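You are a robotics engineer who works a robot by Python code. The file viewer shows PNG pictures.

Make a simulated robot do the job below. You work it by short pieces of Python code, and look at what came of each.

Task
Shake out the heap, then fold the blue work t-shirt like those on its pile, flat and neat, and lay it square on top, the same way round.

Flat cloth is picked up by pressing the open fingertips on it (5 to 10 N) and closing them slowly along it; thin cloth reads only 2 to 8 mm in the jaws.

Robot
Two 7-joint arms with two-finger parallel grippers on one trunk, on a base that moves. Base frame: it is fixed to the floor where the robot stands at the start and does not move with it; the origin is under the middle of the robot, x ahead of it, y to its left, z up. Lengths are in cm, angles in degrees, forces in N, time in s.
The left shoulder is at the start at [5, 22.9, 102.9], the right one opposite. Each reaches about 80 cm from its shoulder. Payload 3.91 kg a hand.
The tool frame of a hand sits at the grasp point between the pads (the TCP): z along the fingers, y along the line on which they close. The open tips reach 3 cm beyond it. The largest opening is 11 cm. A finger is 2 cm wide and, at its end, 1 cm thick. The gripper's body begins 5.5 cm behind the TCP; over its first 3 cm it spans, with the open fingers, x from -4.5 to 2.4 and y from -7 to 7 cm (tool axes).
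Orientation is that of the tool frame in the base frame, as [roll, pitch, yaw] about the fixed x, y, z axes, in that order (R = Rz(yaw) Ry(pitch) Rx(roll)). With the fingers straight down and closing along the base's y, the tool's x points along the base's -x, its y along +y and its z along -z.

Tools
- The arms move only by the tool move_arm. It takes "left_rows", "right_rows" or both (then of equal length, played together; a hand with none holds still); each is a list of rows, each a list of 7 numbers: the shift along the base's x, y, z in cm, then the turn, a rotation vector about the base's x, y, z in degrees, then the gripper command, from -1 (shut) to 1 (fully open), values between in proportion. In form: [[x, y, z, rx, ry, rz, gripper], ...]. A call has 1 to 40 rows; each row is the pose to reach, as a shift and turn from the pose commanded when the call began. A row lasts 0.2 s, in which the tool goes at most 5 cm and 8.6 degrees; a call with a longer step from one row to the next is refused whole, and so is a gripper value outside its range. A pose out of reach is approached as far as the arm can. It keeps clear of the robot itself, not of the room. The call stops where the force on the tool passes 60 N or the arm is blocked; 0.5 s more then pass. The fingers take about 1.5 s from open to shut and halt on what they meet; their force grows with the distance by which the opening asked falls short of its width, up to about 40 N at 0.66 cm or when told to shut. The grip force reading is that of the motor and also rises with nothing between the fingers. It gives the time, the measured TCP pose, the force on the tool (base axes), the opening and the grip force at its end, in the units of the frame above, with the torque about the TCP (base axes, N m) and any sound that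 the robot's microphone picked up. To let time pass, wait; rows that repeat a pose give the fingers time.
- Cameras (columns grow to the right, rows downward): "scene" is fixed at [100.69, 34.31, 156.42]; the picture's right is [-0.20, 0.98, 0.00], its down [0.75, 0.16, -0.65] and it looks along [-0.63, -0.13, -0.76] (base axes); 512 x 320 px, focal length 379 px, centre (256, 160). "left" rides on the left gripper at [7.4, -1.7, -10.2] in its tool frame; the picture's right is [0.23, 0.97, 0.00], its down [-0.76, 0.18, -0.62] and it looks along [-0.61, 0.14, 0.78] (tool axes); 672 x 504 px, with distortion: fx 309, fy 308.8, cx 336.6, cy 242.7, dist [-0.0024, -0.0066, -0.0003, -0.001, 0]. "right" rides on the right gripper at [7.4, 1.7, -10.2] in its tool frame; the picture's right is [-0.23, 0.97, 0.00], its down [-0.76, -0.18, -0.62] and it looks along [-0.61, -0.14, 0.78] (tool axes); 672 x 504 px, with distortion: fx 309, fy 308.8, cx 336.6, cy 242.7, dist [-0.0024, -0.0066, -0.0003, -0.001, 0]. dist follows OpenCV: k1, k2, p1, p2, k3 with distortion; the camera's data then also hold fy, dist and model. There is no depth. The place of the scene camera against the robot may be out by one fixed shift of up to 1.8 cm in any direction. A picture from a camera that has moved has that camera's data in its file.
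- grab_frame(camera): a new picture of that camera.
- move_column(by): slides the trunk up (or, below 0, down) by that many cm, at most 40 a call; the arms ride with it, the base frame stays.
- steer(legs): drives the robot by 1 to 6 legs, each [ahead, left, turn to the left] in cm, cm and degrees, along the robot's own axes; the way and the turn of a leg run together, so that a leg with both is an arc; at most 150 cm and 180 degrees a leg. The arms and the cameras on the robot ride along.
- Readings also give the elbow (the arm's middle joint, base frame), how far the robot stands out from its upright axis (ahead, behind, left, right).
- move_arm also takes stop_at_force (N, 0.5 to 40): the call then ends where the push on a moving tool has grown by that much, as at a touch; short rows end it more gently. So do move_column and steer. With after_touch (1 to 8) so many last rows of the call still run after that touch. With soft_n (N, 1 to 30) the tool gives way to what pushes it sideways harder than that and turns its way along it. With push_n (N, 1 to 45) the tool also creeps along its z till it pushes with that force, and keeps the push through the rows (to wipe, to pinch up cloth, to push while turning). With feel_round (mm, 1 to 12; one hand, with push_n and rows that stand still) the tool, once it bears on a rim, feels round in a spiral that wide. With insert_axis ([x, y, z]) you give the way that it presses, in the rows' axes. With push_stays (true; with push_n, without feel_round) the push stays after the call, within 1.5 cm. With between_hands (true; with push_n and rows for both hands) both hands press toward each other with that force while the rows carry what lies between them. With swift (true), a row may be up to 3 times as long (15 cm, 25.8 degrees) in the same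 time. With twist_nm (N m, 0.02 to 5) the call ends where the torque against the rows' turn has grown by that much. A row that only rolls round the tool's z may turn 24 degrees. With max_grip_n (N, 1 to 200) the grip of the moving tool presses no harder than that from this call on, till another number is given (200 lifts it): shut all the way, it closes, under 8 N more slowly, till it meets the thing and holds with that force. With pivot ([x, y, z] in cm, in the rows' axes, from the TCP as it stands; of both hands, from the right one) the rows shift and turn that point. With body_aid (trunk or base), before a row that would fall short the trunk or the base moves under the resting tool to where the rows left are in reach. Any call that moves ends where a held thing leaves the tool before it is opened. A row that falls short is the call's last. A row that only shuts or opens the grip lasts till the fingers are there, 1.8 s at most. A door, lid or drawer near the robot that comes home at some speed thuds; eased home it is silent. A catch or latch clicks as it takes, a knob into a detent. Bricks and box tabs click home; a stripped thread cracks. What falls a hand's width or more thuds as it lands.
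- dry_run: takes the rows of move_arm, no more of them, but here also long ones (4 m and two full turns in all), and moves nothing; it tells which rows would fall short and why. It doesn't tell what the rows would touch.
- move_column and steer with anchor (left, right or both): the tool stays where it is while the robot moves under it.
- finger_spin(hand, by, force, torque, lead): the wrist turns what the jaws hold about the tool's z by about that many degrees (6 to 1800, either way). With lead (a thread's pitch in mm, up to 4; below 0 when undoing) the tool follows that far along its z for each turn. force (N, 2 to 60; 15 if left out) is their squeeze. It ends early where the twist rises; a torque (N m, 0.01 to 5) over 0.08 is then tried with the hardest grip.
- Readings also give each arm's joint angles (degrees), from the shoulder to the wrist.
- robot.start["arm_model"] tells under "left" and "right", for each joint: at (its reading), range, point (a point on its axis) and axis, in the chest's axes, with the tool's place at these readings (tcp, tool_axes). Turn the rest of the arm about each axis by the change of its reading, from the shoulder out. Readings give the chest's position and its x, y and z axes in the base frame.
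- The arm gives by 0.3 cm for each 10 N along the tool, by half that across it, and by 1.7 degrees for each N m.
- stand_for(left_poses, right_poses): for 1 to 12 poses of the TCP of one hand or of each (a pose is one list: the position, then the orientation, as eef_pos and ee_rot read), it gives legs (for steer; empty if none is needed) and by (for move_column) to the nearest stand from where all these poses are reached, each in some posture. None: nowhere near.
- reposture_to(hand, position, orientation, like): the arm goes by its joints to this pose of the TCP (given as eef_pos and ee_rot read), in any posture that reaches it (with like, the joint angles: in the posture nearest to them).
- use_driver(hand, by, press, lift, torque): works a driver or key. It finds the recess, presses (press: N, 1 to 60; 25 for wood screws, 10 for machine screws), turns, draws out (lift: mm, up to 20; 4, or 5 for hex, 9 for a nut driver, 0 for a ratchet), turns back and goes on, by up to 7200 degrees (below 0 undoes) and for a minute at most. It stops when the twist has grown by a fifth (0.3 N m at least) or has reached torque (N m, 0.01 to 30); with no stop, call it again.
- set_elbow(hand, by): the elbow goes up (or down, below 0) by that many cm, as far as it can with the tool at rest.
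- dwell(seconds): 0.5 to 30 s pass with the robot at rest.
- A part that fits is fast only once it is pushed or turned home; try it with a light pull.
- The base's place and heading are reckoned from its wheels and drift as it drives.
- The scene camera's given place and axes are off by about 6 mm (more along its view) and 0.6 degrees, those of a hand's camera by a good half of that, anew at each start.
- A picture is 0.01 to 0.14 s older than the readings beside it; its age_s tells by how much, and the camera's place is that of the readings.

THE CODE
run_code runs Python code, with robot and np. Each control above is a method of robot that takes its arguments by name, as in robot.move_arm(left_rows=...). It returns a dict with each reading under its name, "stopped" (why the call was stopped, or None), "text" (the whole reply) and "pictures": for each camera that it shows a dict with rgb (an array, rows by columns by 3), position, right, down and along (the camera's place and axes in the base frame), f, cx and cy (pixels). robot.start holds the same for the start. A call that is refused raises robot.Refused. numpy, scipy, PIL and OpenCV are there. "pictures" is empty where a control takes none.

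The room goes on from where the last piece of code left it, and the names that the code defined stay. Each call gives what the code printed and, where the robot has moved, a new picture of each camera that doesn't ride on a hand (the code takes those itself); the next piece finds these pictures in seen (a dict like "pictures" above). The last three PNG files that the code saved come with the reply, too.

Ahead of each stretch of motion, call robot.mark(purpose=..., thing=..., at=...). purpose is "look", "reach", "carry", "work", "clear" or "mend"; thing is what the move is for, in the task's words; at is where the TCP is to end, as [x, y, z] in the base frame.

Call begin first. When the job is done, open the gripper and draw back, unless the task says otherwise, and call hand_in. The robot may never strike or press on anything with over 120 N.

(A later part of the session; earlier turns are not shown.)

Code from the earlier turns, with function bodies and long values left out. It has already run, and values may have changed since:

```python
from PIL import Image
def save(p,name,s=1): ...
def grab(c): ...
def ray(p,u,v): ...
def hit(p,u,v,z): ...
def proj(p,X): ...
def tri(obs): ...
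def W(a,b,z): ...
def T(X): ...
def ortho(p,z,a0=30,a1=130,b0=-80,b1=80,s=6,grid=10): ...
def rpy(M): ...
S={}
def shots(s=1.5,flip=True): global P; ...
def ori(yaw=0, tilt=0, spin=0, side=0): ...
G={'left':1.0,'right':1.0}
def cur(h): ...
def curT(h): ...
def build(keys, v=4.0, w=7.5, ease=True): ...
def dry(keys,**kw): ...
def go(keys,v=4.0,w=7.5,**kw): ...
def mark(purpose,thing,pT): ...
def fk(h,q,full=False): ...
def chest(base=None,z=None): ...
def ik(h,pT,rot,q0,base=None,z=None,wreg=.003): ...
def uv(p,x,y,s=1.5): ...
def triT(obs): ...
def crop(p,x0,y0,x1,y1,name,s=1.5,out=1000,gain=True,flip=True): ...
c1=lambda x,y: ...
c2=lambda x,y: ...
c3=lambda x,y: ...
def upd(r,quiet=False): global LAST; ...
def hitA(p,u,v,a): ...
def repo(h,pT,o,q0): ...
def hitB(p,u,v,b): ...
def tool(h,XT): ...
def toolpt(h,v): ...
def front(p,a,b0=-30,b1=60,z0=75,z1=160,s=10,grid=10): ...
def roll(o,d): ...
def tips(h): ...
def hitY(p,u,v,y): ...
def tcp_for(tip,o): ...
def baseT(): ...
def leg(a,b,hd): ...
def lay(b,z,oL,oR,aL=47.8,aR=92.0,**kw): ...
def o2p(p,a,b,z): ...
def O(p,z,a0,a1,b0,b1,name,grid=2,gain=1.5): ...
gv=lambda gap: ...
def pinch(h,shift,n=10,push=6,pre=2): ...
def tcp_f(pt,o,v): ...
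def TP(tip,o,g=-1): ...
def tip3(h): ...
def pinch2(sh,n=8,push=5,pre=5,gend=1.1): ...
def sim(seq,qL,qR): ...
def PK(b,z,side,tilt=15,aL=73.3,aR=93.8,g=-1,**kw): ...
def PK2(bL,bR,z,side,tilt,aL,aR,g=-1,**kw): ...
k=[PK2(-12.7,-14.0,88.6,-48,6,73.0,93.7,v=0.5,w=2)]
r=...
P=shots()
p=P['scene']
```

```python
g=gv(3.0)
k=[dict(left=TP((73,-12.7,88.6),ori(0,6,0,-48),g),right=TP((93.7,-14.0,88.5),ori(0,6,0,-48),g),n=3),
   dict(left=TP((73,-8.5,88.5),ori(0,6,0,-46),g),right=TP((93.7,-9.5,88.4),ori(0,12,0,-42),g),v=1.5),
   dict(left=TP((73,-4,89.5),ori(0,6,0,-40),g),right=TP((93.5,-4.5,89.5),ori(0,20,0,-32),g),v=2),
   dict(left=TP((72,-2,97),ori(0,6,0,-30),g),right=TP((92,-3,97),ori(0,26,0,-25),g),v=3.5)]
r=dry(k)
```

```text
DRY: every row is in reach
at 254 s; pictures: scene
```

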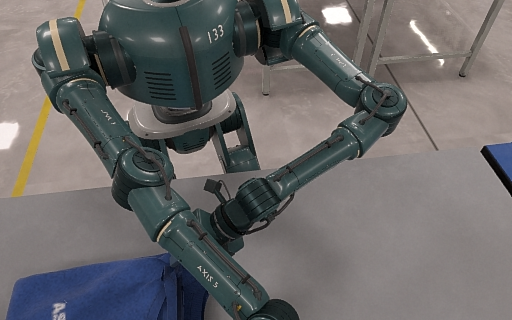

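```python
mark('clear','blue work t-shirt',(72,-2,99))
r=go(k)
print(r['stopped'],tip3('left'),tip3('right'))
P=shots()
O(P['scene'],87.5,60,100,-50,0,'o.png')
```

```text
t 257.1 stopped None
  left T [71.7 -0.5 99.7] rpy [-150.2, 5.2, -157.8] F [-0.3, 0.0, 0.3] gap 3.02 gf 0.0 J [98.9, 28.6, -93.0, 102.8, 108.5, -61.1, 58.2]
  right T [90.7 -1.8 99.4] rpy [-152.5, 23.5, -149.1] F [0.3, 0.0, -0.4] gap 2.95 gf 0.0 J [102.3, 1.8, -106.2, 59.0, 75.4, -95.7, 63.5]
  base [30.3 -9.7] 33.9 chest z 111.78
  > left joints allow a turn about the tool's z of: [190.0, -110.0]
  > right joints allow a turn about the tool's z of: [110.0, -230.0]
None [72.  -2.  97.1] [92.1 -3.  97. ]
at 257 s; pictures: scene, l.png, r.png, o.png
```

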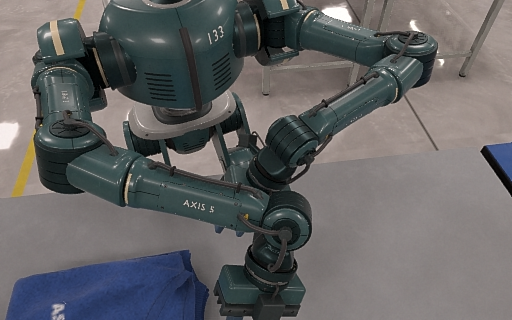

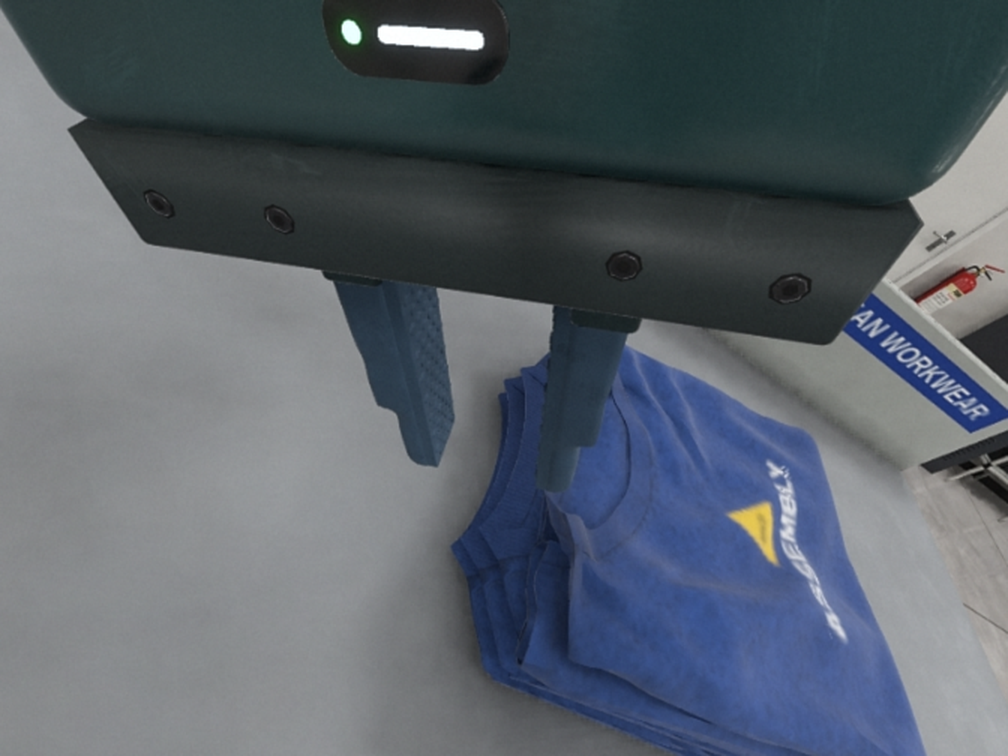

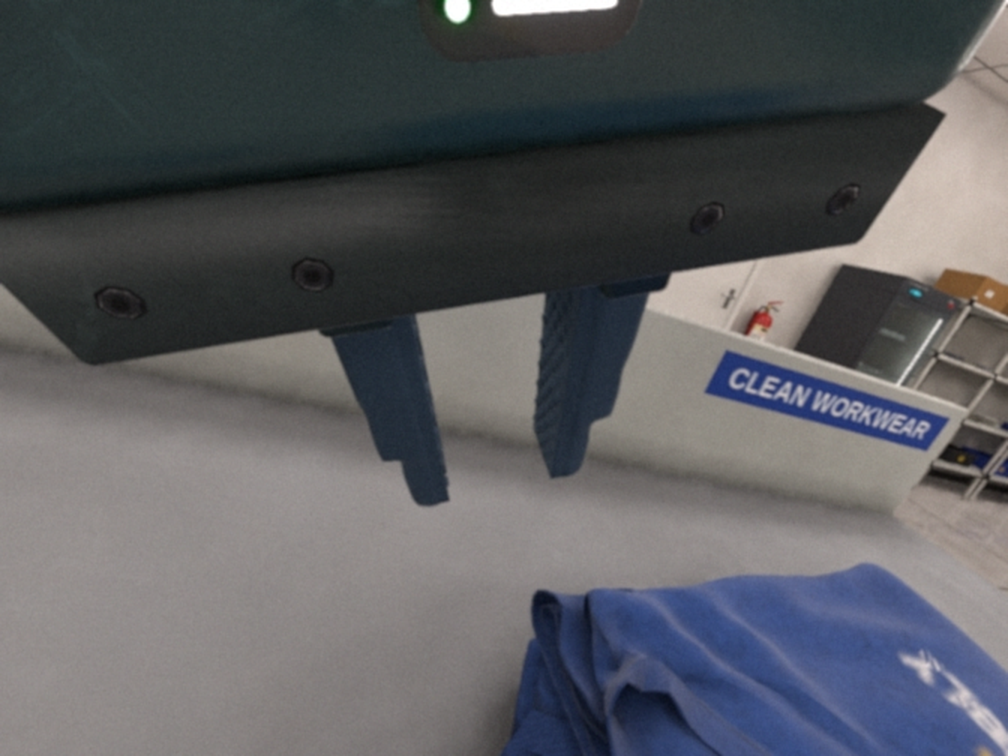

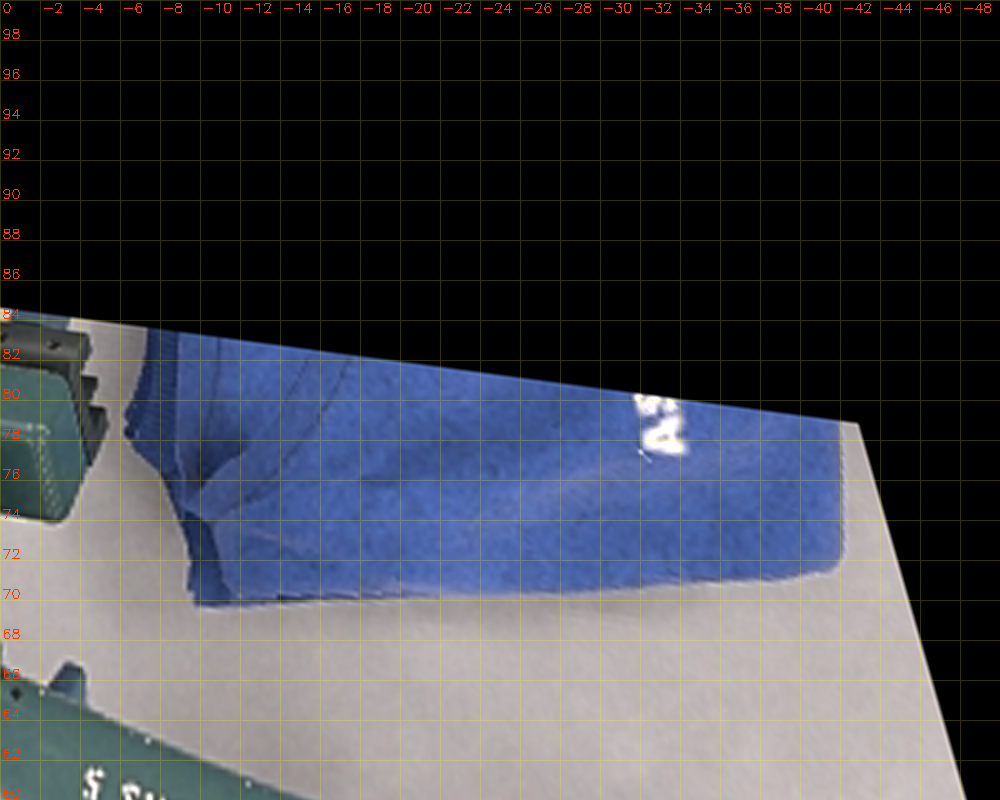

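```python
P1=P
crop(P['left'],420,300,960,756,'c1.png')
crop(P['right'],480,520,1008,756,'c2.png')
O(P['left'],88,62,104,-48,0,'o.png')
```

```text
at 257 s; pictures: c1.png, c2.png, o.png
```

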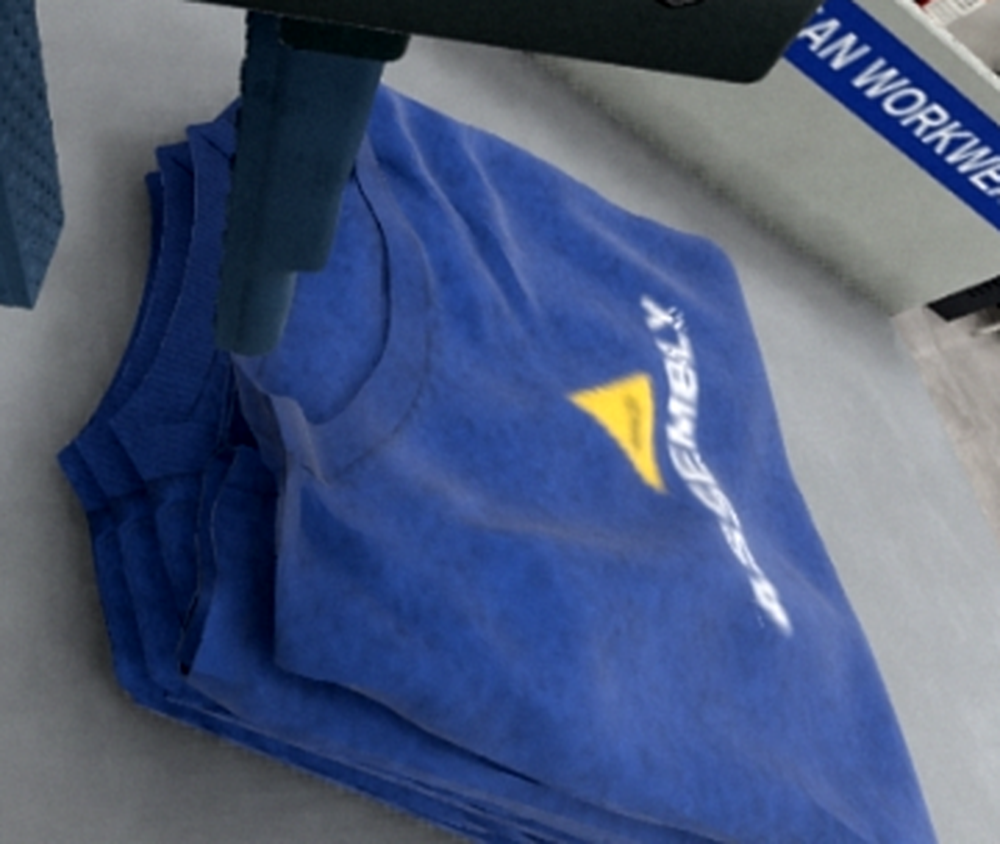

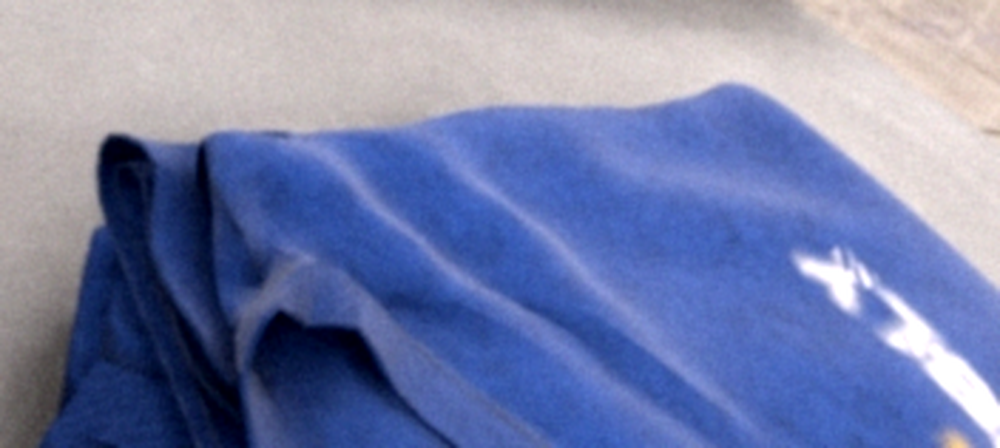

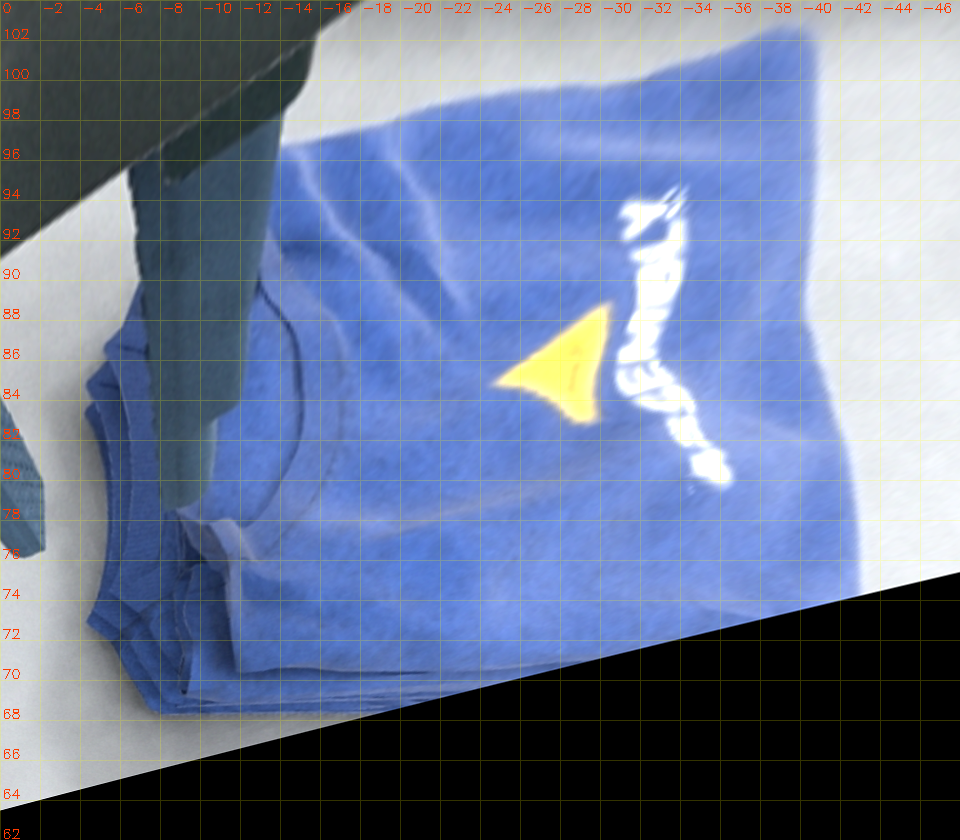

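```python
k=[dict(left=TP((73,-10,104),ori(0,-8,0,-20),gv(8)),right=TP((86,-22,106),ori(0,10,0,-5),gv(8))),
   dict(left=TP((74,-14,108),ori(0,-18,0,-12),1),right=TP((84,-40,108),ori(0,-8,0,15),1))]
r=dry(k)
if 'every row is in reach' in r['text']:
    mark('look','blue work t-shirt on its pile',(74,-14,111))
    r=go(k)
    P=shots()
```

```text
DRY: every row is in reach
t 259.8 stopped None
  left T [ 74.9 -13.3 110.8] rpy [-167.2, -17.8, -164.6] F [-0.5, -0.1, 0.4] gap 11.02 gf 0.0 J [110.2, -19.4, -88.6, 36.1, 127.8, -106.6, 46.4]
  right T [ 84.4 -40.8 110.9] rpy [164.4, -7.6, -158.2] F [0.3, 0.0, 0.1] gap 10.98 gf 0.0 J [110.3, 65.9, -86.2, 71.4, 109.8, -114.8, 26.9]
  base [30.3 -9.7] 33.9 chest z 111.76
  > left joints allow a turn about the tool's z of: [220.0, -130.0]
  > right joints allow a turn about the tool's z of: [150.0, -200.0]
at 260 s; pictures: scene, l.png, r.png
```

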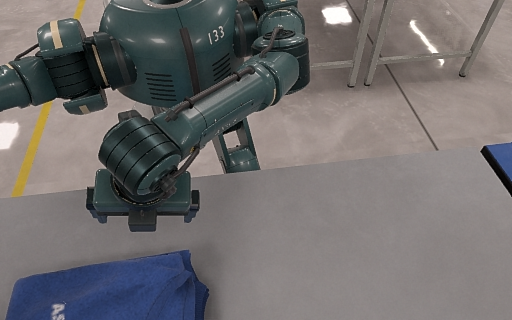

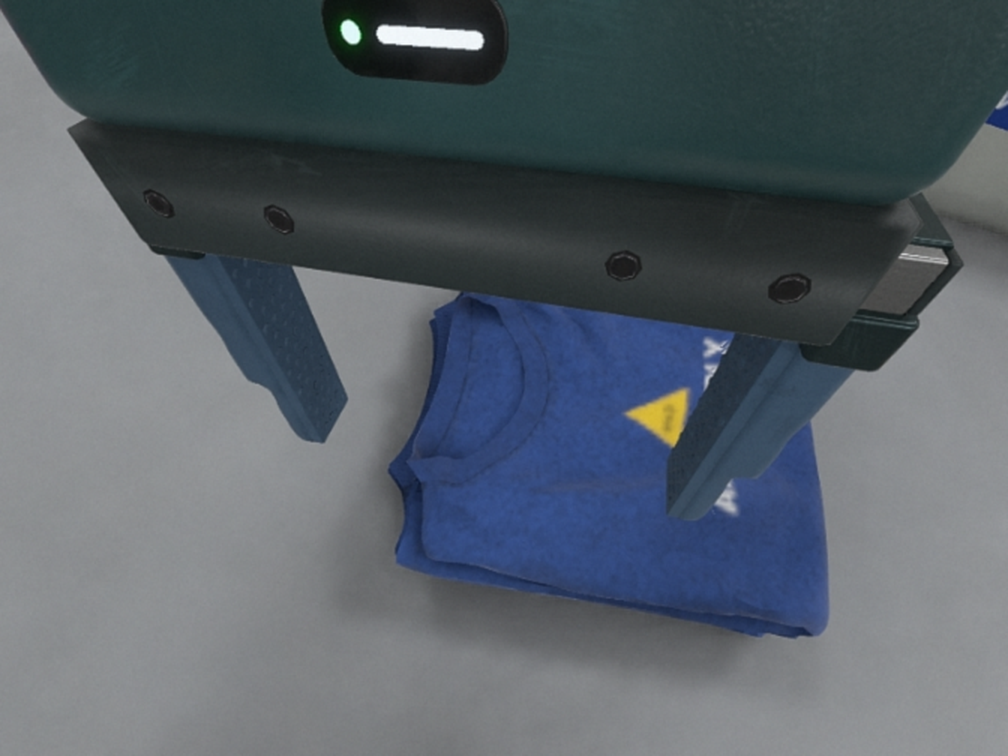

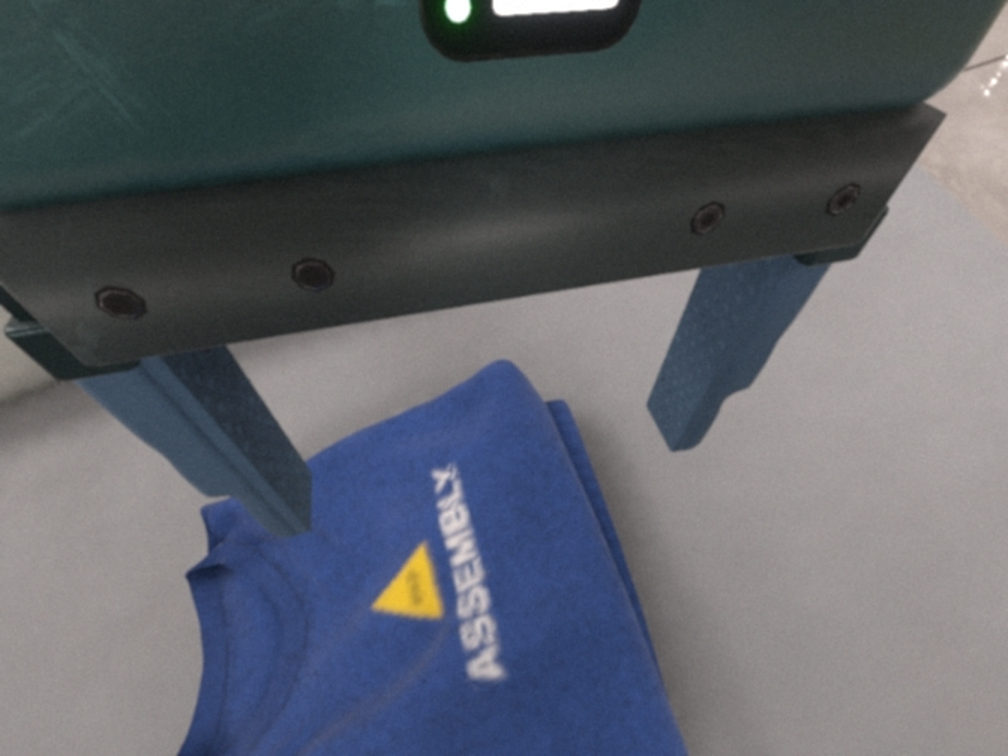

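```python
P2=P
L1,R1,L2,R2=P1['left'],P1['right'],P2['left'],P2['right']
print('tri tip',triT([uv(L1,728,514),uv(L2,625,413),uv(R2,371,608)]))
print('tri far',triT([uv(L1,770,502),uv(L2,689,388),uv(R2,426,542)]))
print('tri near',triT([uv(L1,778,565),uv(R2,443,619)]))
print('A',triT([uv(L1,838,636),uv(L2,727,508),uv(R2,487,676)]))
print('Y',triT([uv(L1,775,468),uv(L2,714,346),uv(R2,443,474),uv(R1,920,662)]))
print('far fold corner',triT([uv(L1,808,432),uv(R2,505,360),uv(R1,868,565)]))
print('far hem corner',triT([uv(R2,202,510),uv(R1,536,592)]))
print('far neck',triT([uv(R2,186,575),uv(L2,462,293)]))
print('near hem corner',triT([uv(L1,520,662),uv(L2,396,562)]))
print('near shoulder',triT([uv(L1,570,659),uv(L2,427,556)]))
print('near neck',triT([uv(L1,546,492),uv(L2,408,461)]))
print('pile near neck',triT([uv(L1,452,546),uv(L2,388,470)]))
for z in (85.5,): print('pile far corner',T(hit(*uv(R2,565,401),z)))
O(R2,88,62,106,-48,-2,'o.png')
O(L2,88,62,106,-48,-2,'o2.png')
crop(R2,150,320,720,756,'c1.png')
```

```text
tri tip (array([ 84.3, -24.9,  88. ]), [0.56, 0.13, 0.42])
tri far (array([ 87.8, -29.9,  88.4]), [0.58, 0.16, 0.45])
tri near (array([ 82.5, -30.1,  87.8]), [0.57, 0.57])
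A (array([ 78.3, -33.1,  89.4]), [0.43, 0.16, 0.31])
Y (array([ 92.2, -31.9,  88.6]), [0.78, 0.16, 0.41, 0.56])
far fold corner (array([100.9, -39.1,  88.7]), [0.86, 0.55, 0.45])
far hem corner (array([96.1, -9.2, 87.4]), [0.15, 0.15])
far neck (array([90.3, -9.6, 88.8]), [0.24, 0.24])
near hem corner (array([ 69.4, -10. ,  86.9]), [0.3, 0.3])
near shoulder (array([ 70.3, -12.1,  87.9]), [0.22, 0.22])
near neck (array([76.6, -8.6, 89.5]), [0.88, 0.88])
pile near neck (array([76.2, -6.8, 80.9]), [0.12, 0.12])
pile far corner [ 96.47361092 -43.29668558  85.5       ]
at 260 s; pictures: o.png, o2.png, c1.png
```

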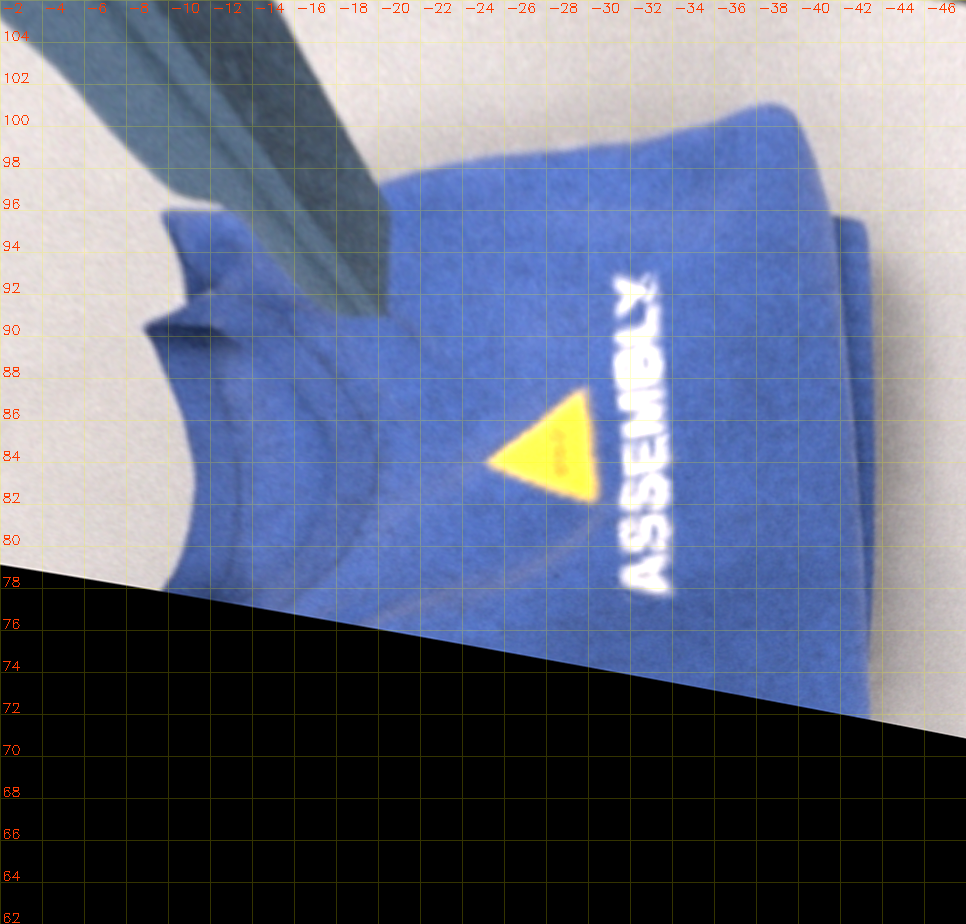

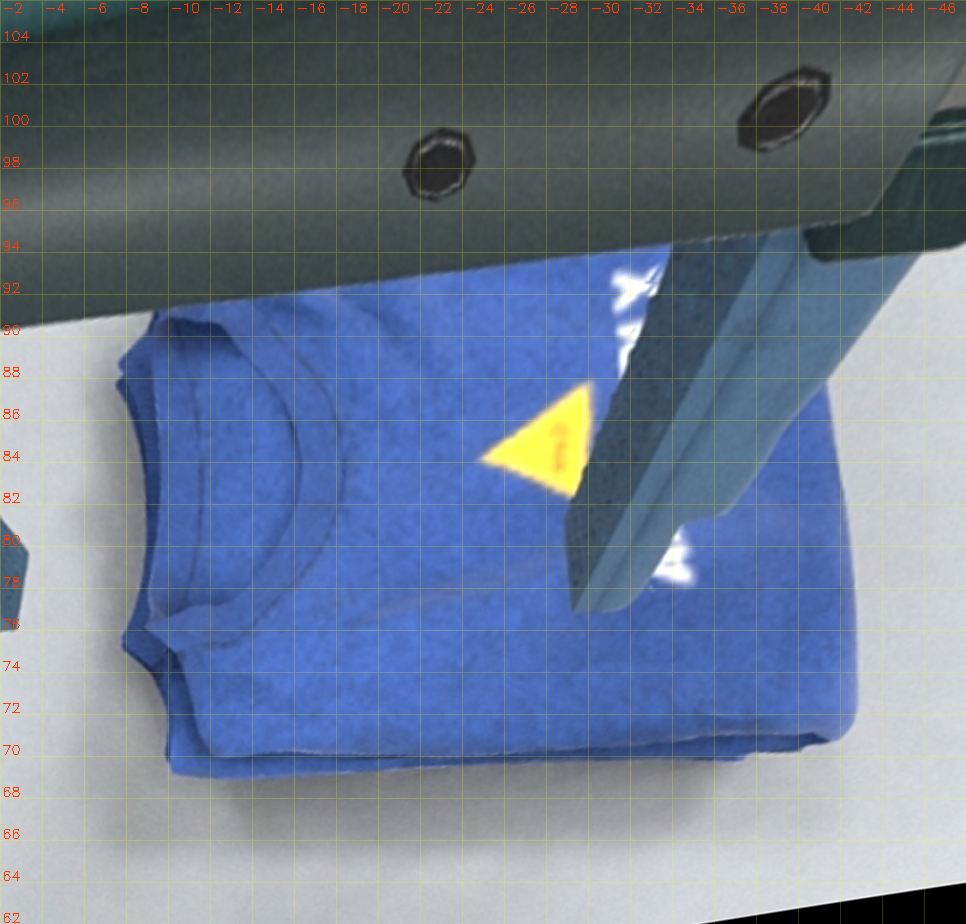

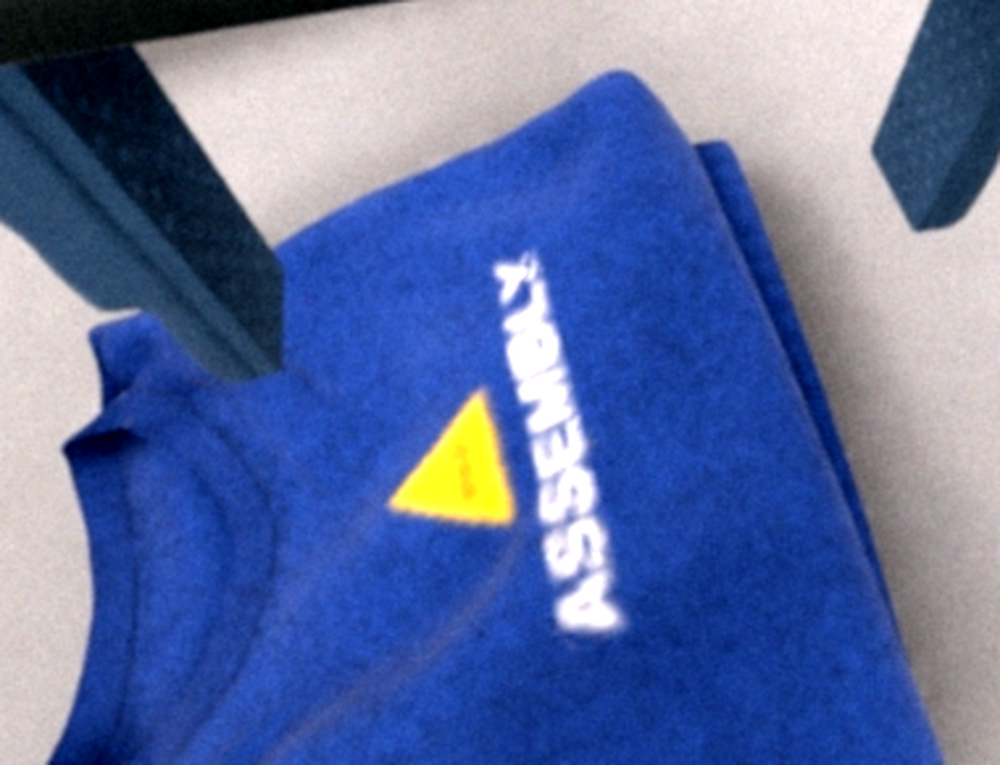

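```python
k=[dict(right=TP((82,-39.5,92.5),ori(0,0,95,0),gv(9)),w=8.4)]
r=dry(k)
if 'every row is in reach' in r['text']:
    mark('reach','blue work t-shirt (folded end)',(82,-39.5,95.5))
    r=go(k)
    P=shots()
```

```text
DRY: every row is in reach
t 262.8 stopped None
  left T [ 74.9 -13.3 110.8] rpy [-167.2, -17.8, -164.6] F [0.0, 0.3, 0.3] gap 11.02 gf 0.0 J [110.2, -19.4, -88.6, 36.2, 127.8, -106.6, 46.4]
  right T [ 82.  -39.5  95.4] rpy [-179.7, -0.2, -65.5] F [0.1, 0.0, 0.2] gap 8.89 gf 0.0 J [96.6, 75.8, -92.9, 99.8, 91.8, -93.0, -56.6]
  base [30.3 -9.7] 33.9 chest z 111.71
  > right joints allow a turn about the tool's z of: [220.0, -110.0]
at 263 s; pictures: scene, l.png, r.png
```

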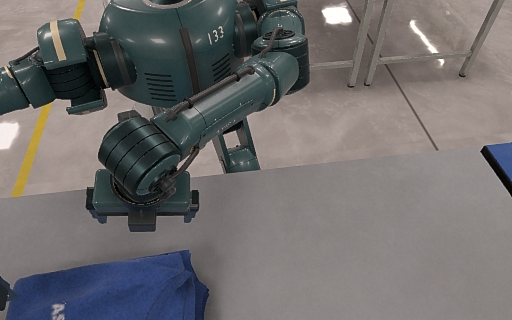

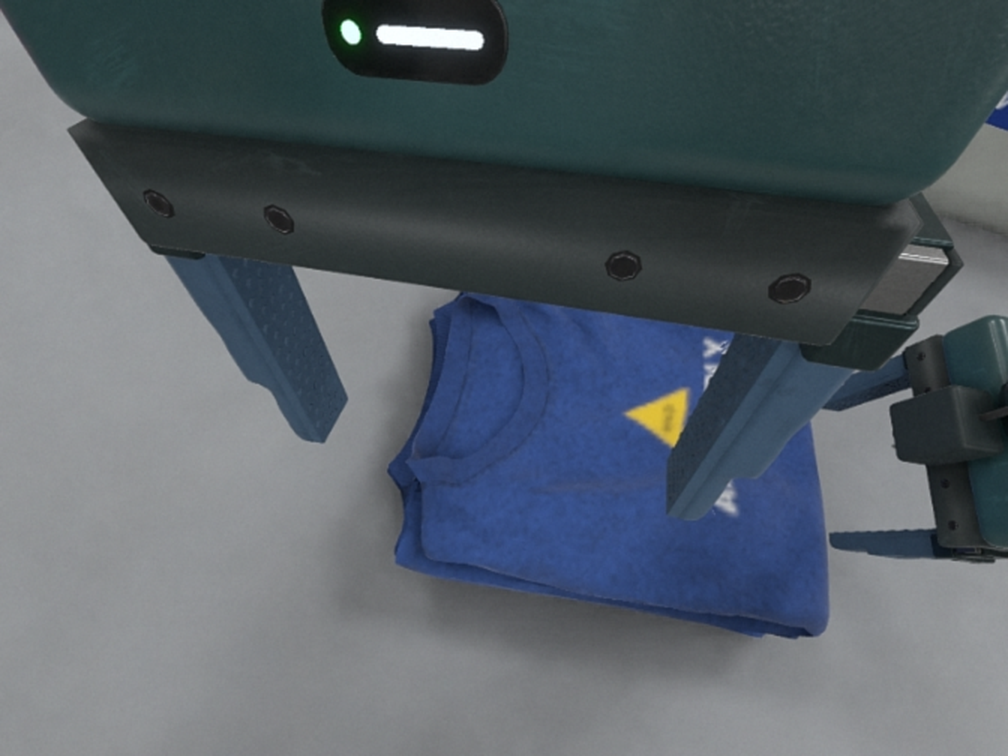

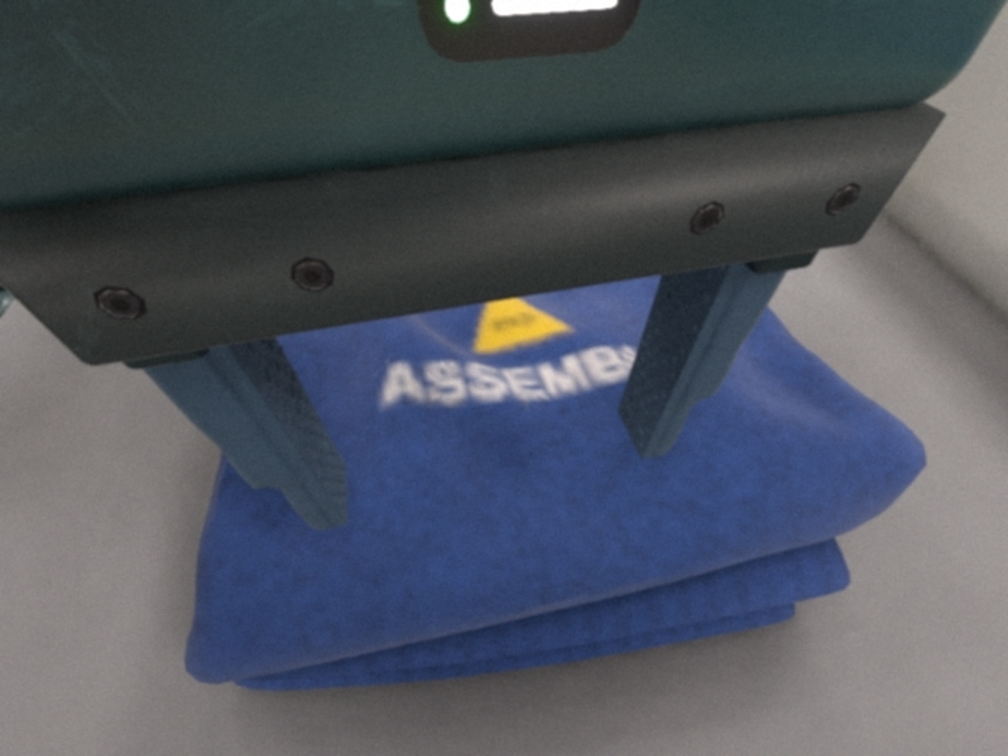

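```python
R3=P['right']
print('far corner',triT([uv(R3,922,455),uv(R2,505,360)]))
print('pile far corner',triT([uv(R3,846,575),uv(R2,565,403)]))
print('near corner',triT([uv(R3,190,668),uv(L2,826,628)]))
print('A',triT([uv(R3,397,385),uv(R2,487,668)]))
print('tri',triT([uv(R3,473,352),uv(R2,443,619)]),triT([uv(R3,573,331),uv(R2,426,542)]))
O(R3,87.5,64,106,-50,-20,'o.png')
O(R3,85,64,106,-50,-20,'o2.png')
crop(R3,150,260,960,720,'c1.png')
```

```text
far corner (array([100.7, -39.4,  88.2]), [0.01, 0.01])
pile far corner (array([ 96.1, -43.2,  85.9]), [0.02, 0.02])
near corner (array([ 71.2, -43.2,  87.6]), [0.3, 0.3])
A (array([ 78.3, -33.3,  89.4]), [0.13, 0.13])
tri (array([ 81.9, -30.4,  87.9]), [0.05, 0.05]) (array([ 87.2, -30.1,  88.5]), [0.05, 0.05])
at 263 s; pictures: o.png, o2.png, c1.png
```

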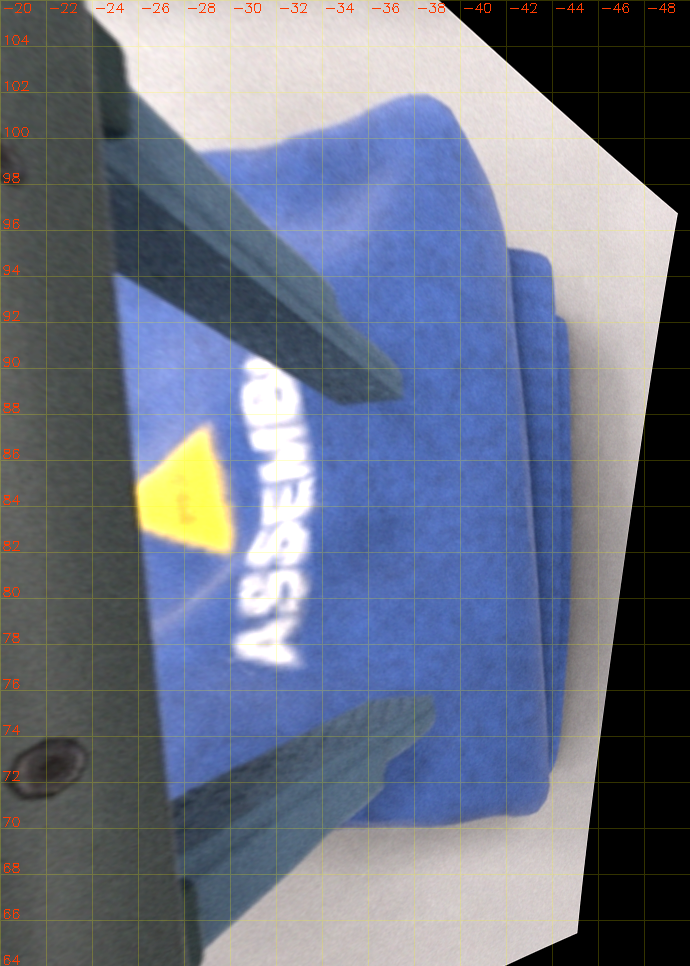

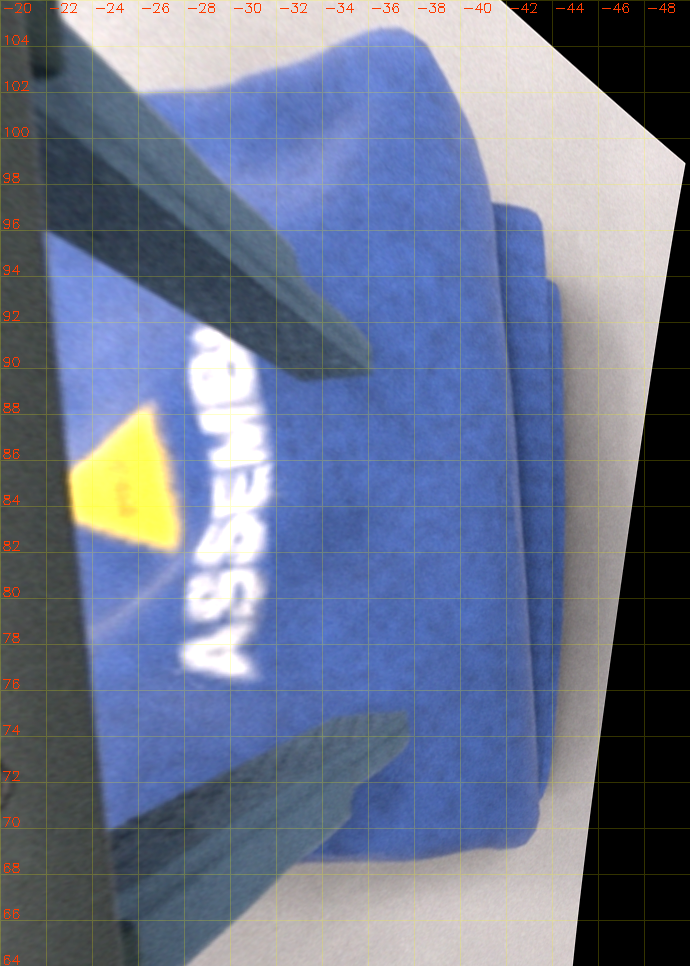

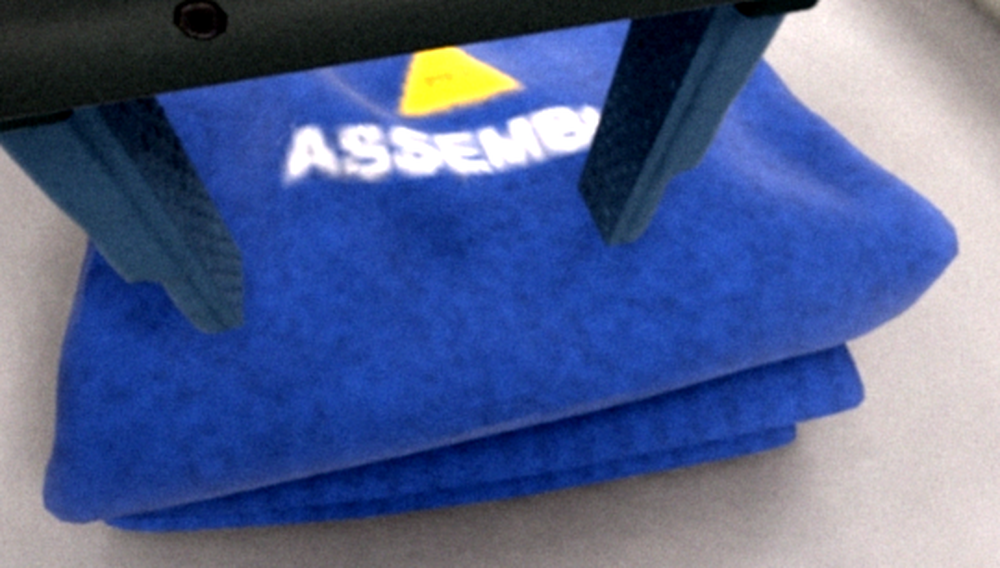

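```python
mark('work','blue work t-shirt (slide the folded end square)',(79.7,-40.4,89.3))
k=[dict(right=TP((82,-39.9,89),ori(0,0,95,0),gv(9)),v=2),dict(right=TP((82,-39.9,85.6),ori(0,0,95,0),gv(9)),v=0.4)]
r=go(k,stop_at_force=1.5)
print(tip3('right'))
P=shots()
```

```text
t 266.3 stopped stopped in row 10 (right hand): the force on the tool changed by as much as was asked; the commanded pose now lies on the row's line, as far along as the tool got
  left T [ 74.9 -13.3 110.8] rpy [-167.2, -17.8, -164.6] F [0.0, 0.2, 0.3] gap 11.02 gf 0.1 J [110.2, -19.4, -88.6, 36.2, 127.8, -106.6, 46.4]
  right T [ 82.  -39.8  89.8] rpy [179.7, -0.1, -66.1] F [0.3, 0.4, 0.9] gap 8.89 gf 0.1 J [89.8, 75.8, -95.0, 99.0, 89.3, -85.3, -56.7]
  base [30.3 -9.7] 33.9 chest z 111.71
  > right joints allow a turn about the tool's z of: [220.0, -110.0]
  > stopped in row 10 (right hand): the force on the tool changed by as much as was asked; the commanded pose now lies on the row's line, as far along as the tool got
[ 82.  -39.9  86.9]
at 266 s; pictures: scene, l.png, r.png
```

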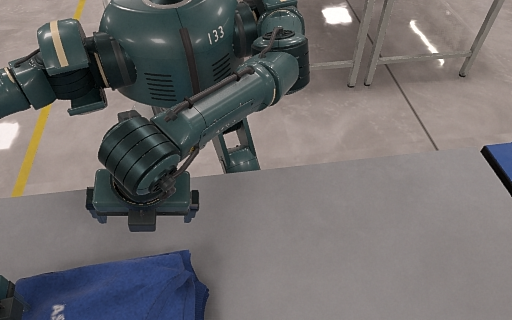

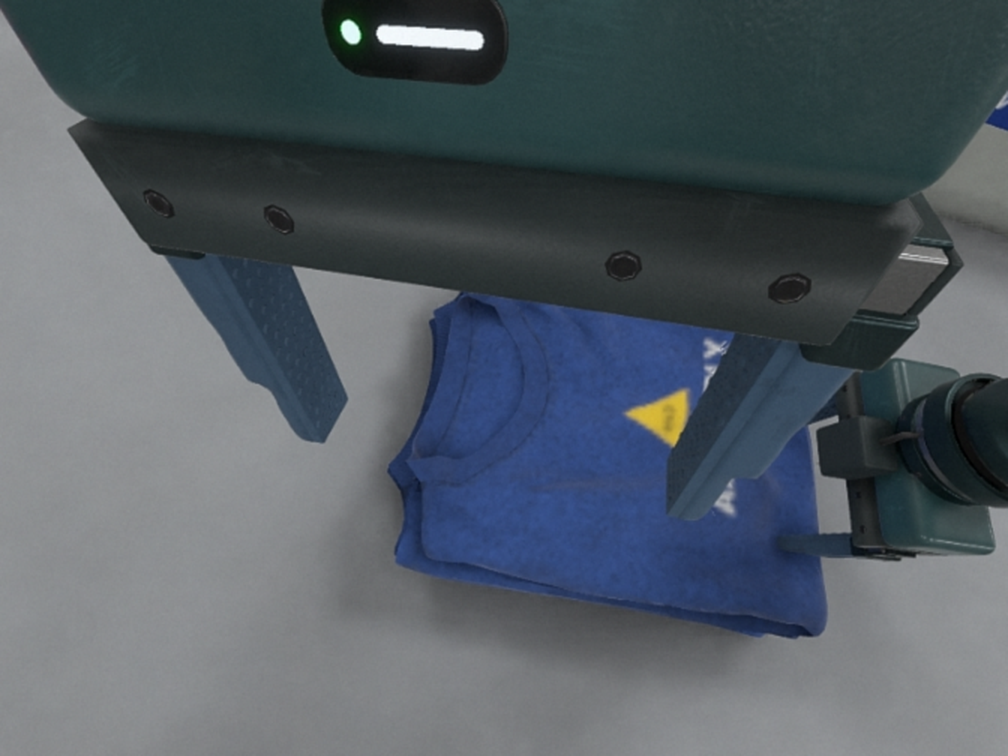

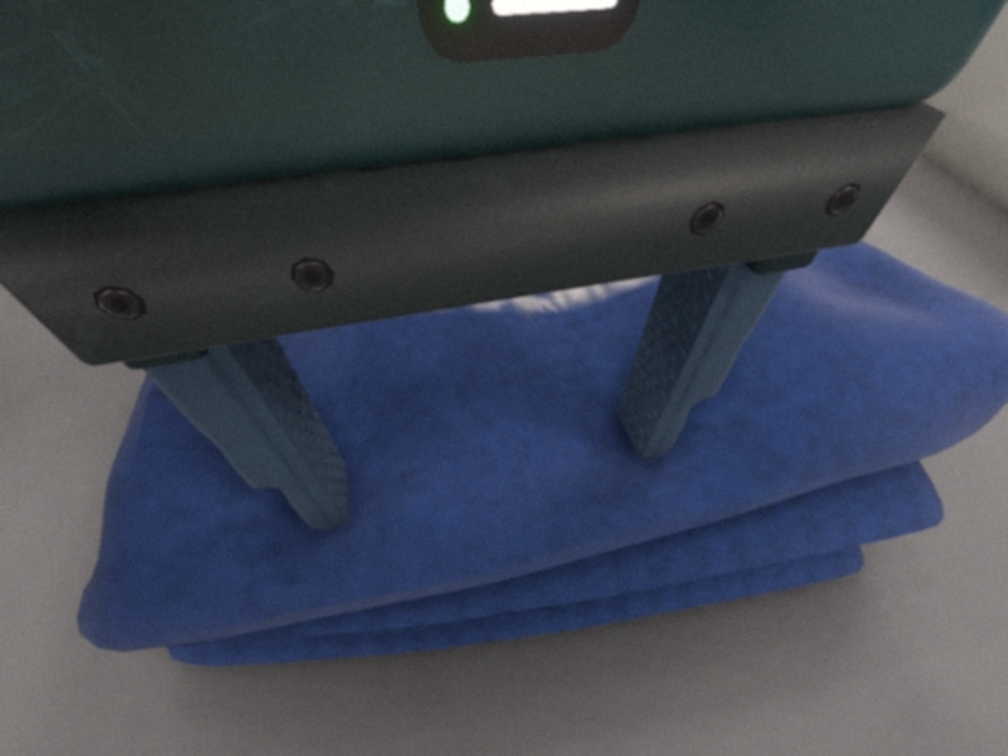

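```python
d=W(-2.3,-0.5,0);g=G['right'];n=7
rows=[[0,0,0,0,0,0,g]]*2+[[*map(float,d*i/n),0,0,-4.0*i/n,g] for i in range(1,n+1)]
r=upd(robot.move_arm(right_rows=rows,push_n=2.5))
print(tip3('right'))
P=shots()
O(P['scene'],87.5,60,100,-50,0,'o.png')
```

```text
t 271.5 stopped None
  left T [ 74.9 -13.3 110.8] rpy [-167.2, -17.8, -164.6] F [0.0, 0.1, 0.4] gap 11.02 gf 0.1 J [110.2, -19.4, -88.6, 36.2, 127.8, -106.6, 46.4]
  right T [ 79.8 -40.4  89.6] rpy [179.7, 0.0, -70.0] F [2.4, 0.9, 2.0] gap 8.86 gf 0.0 J [89.1, 79.7, -94.7, 104.0, 88.8, -84.9, -51.7]
  base [30.3 -9.7] 33.9 chest z 111.71
  > right joints allow a turn about the tool's z of: [220.0, -120.0]
[ 79.8 -40.4  86.6]
at 272 s; pictures: scene, l.png, r.png, o.png
```

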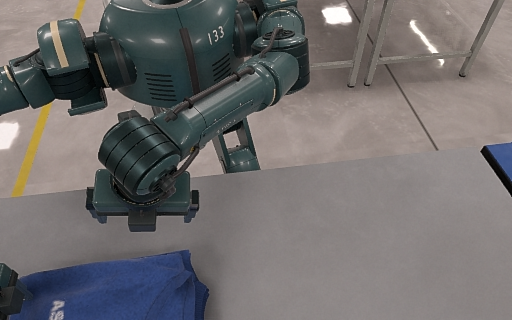

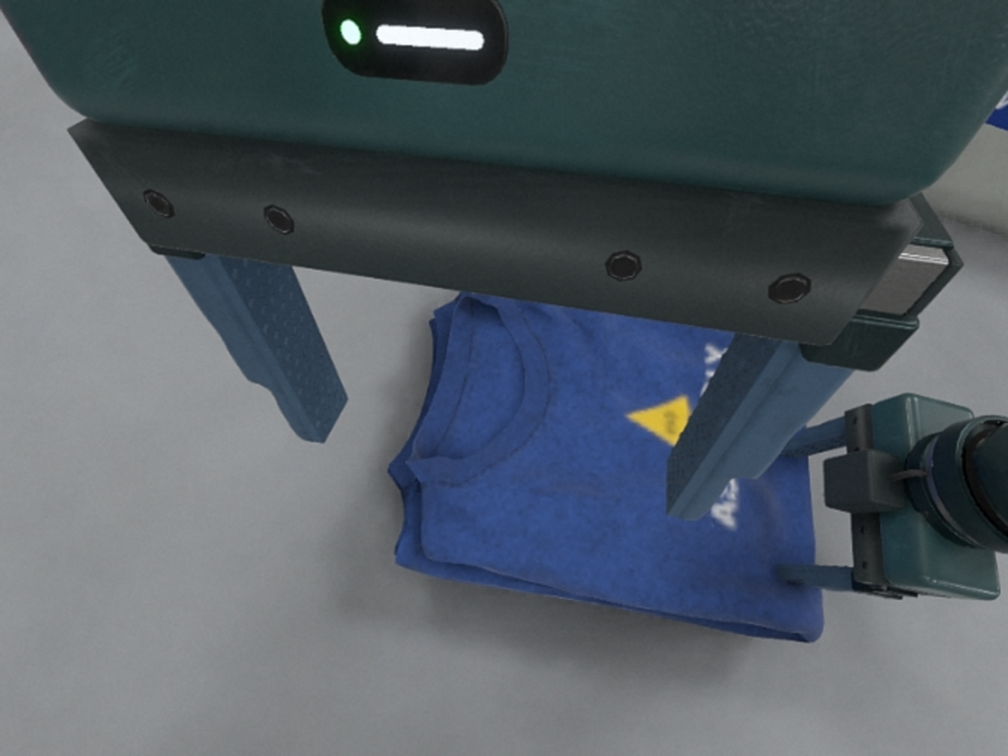

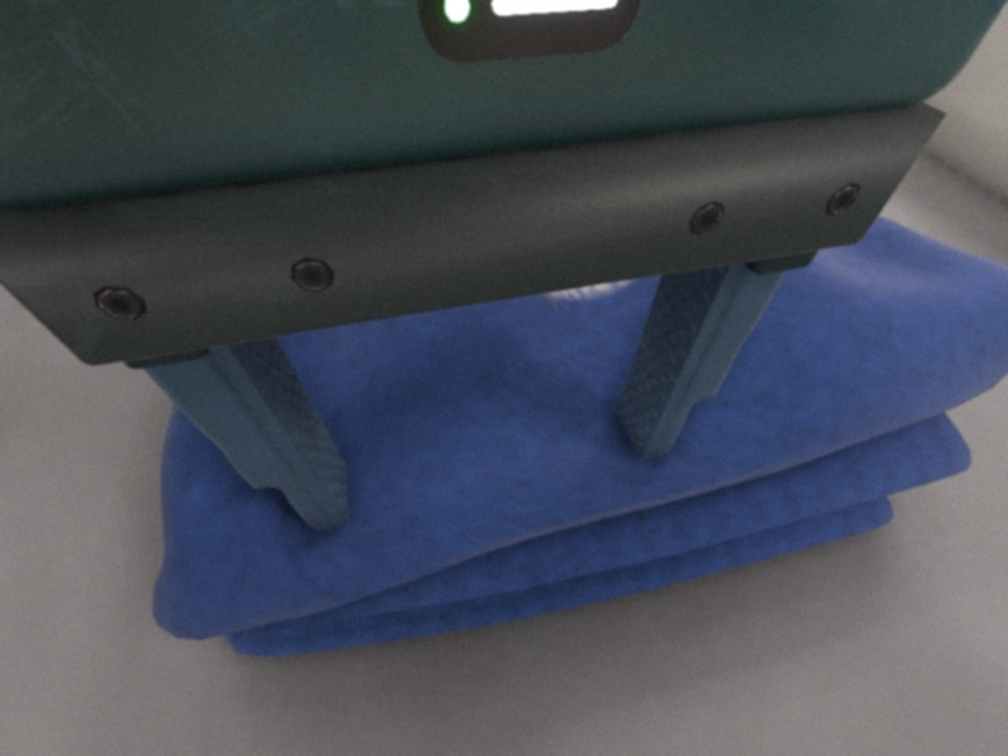

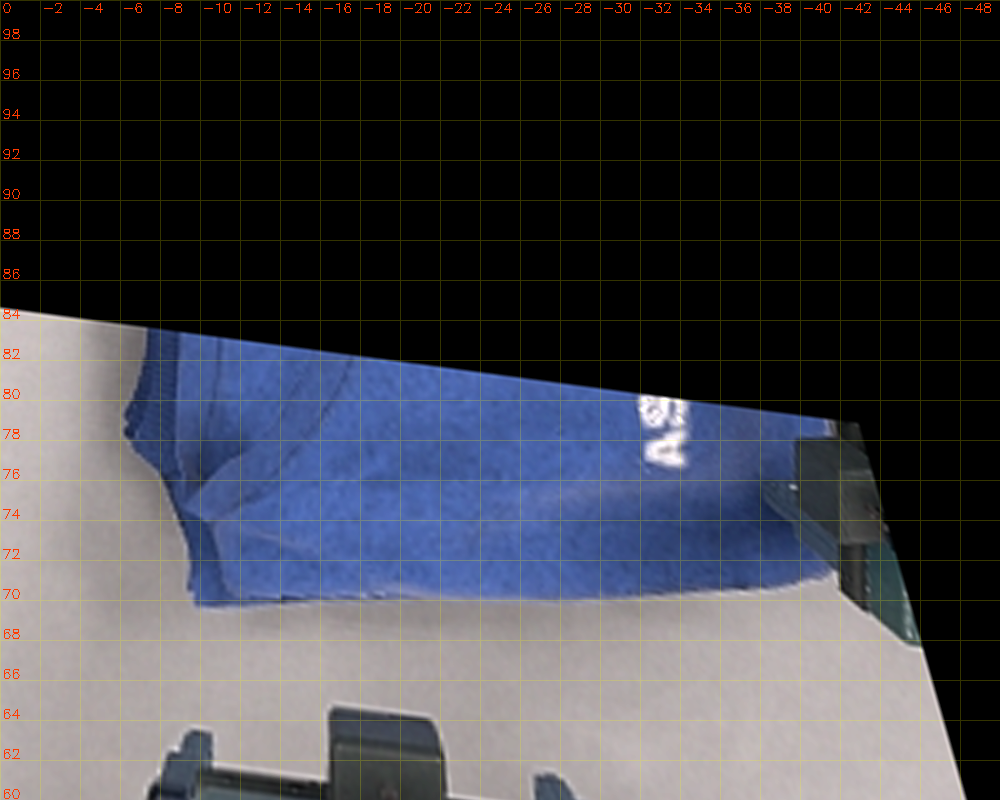

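```python
k=[dict(right=TP((79.8,-40.4,90.5),ori(0,0,88,0),gv(8.5)),v=2),
   dict(right=TP((79.5,-42.2,92.5),ori(3,0,0,22),gv(5.2)),w=8.4)]
r=dry(k)
if 'every row is in reach' in r['text']:
    mark('reach','blue work t-shirt (folded end)',(79.5,-43.3,95.3))
    r=go(k)
    P=shots()
    O(P['scene'],87.5,60,100,-50,0,'o.png')
```

```text
DRY: every row is in reach
t 274.6 stopped None
  left T [ 74.9 -13.4 110.8] rpy [-167.2, -17.8, -164.6] F [-0.4, 0.3, 0.4] gap 11.02 gf 0.0 J [110.2, -19.4, -88.6, 36.2, 127.8, -106.6, 46.4]
  right T [ 79.5 -43.4  95.3] rpy [158.1, 0.0, -157.6] F [0.1, -0.3, -0.1] gap 5.18 gf 0.1 J [87.8, 88.3, -85.6, 95.2, 110.9, -85.3, 18.0]
  base [30.3 -9.7] 33.9 chest z 111.71
  > right joints allow a turn about the tool's z of: [150.0, -190.0]
at 275 s; pictures: scene, l.png, r.png, o.png
```

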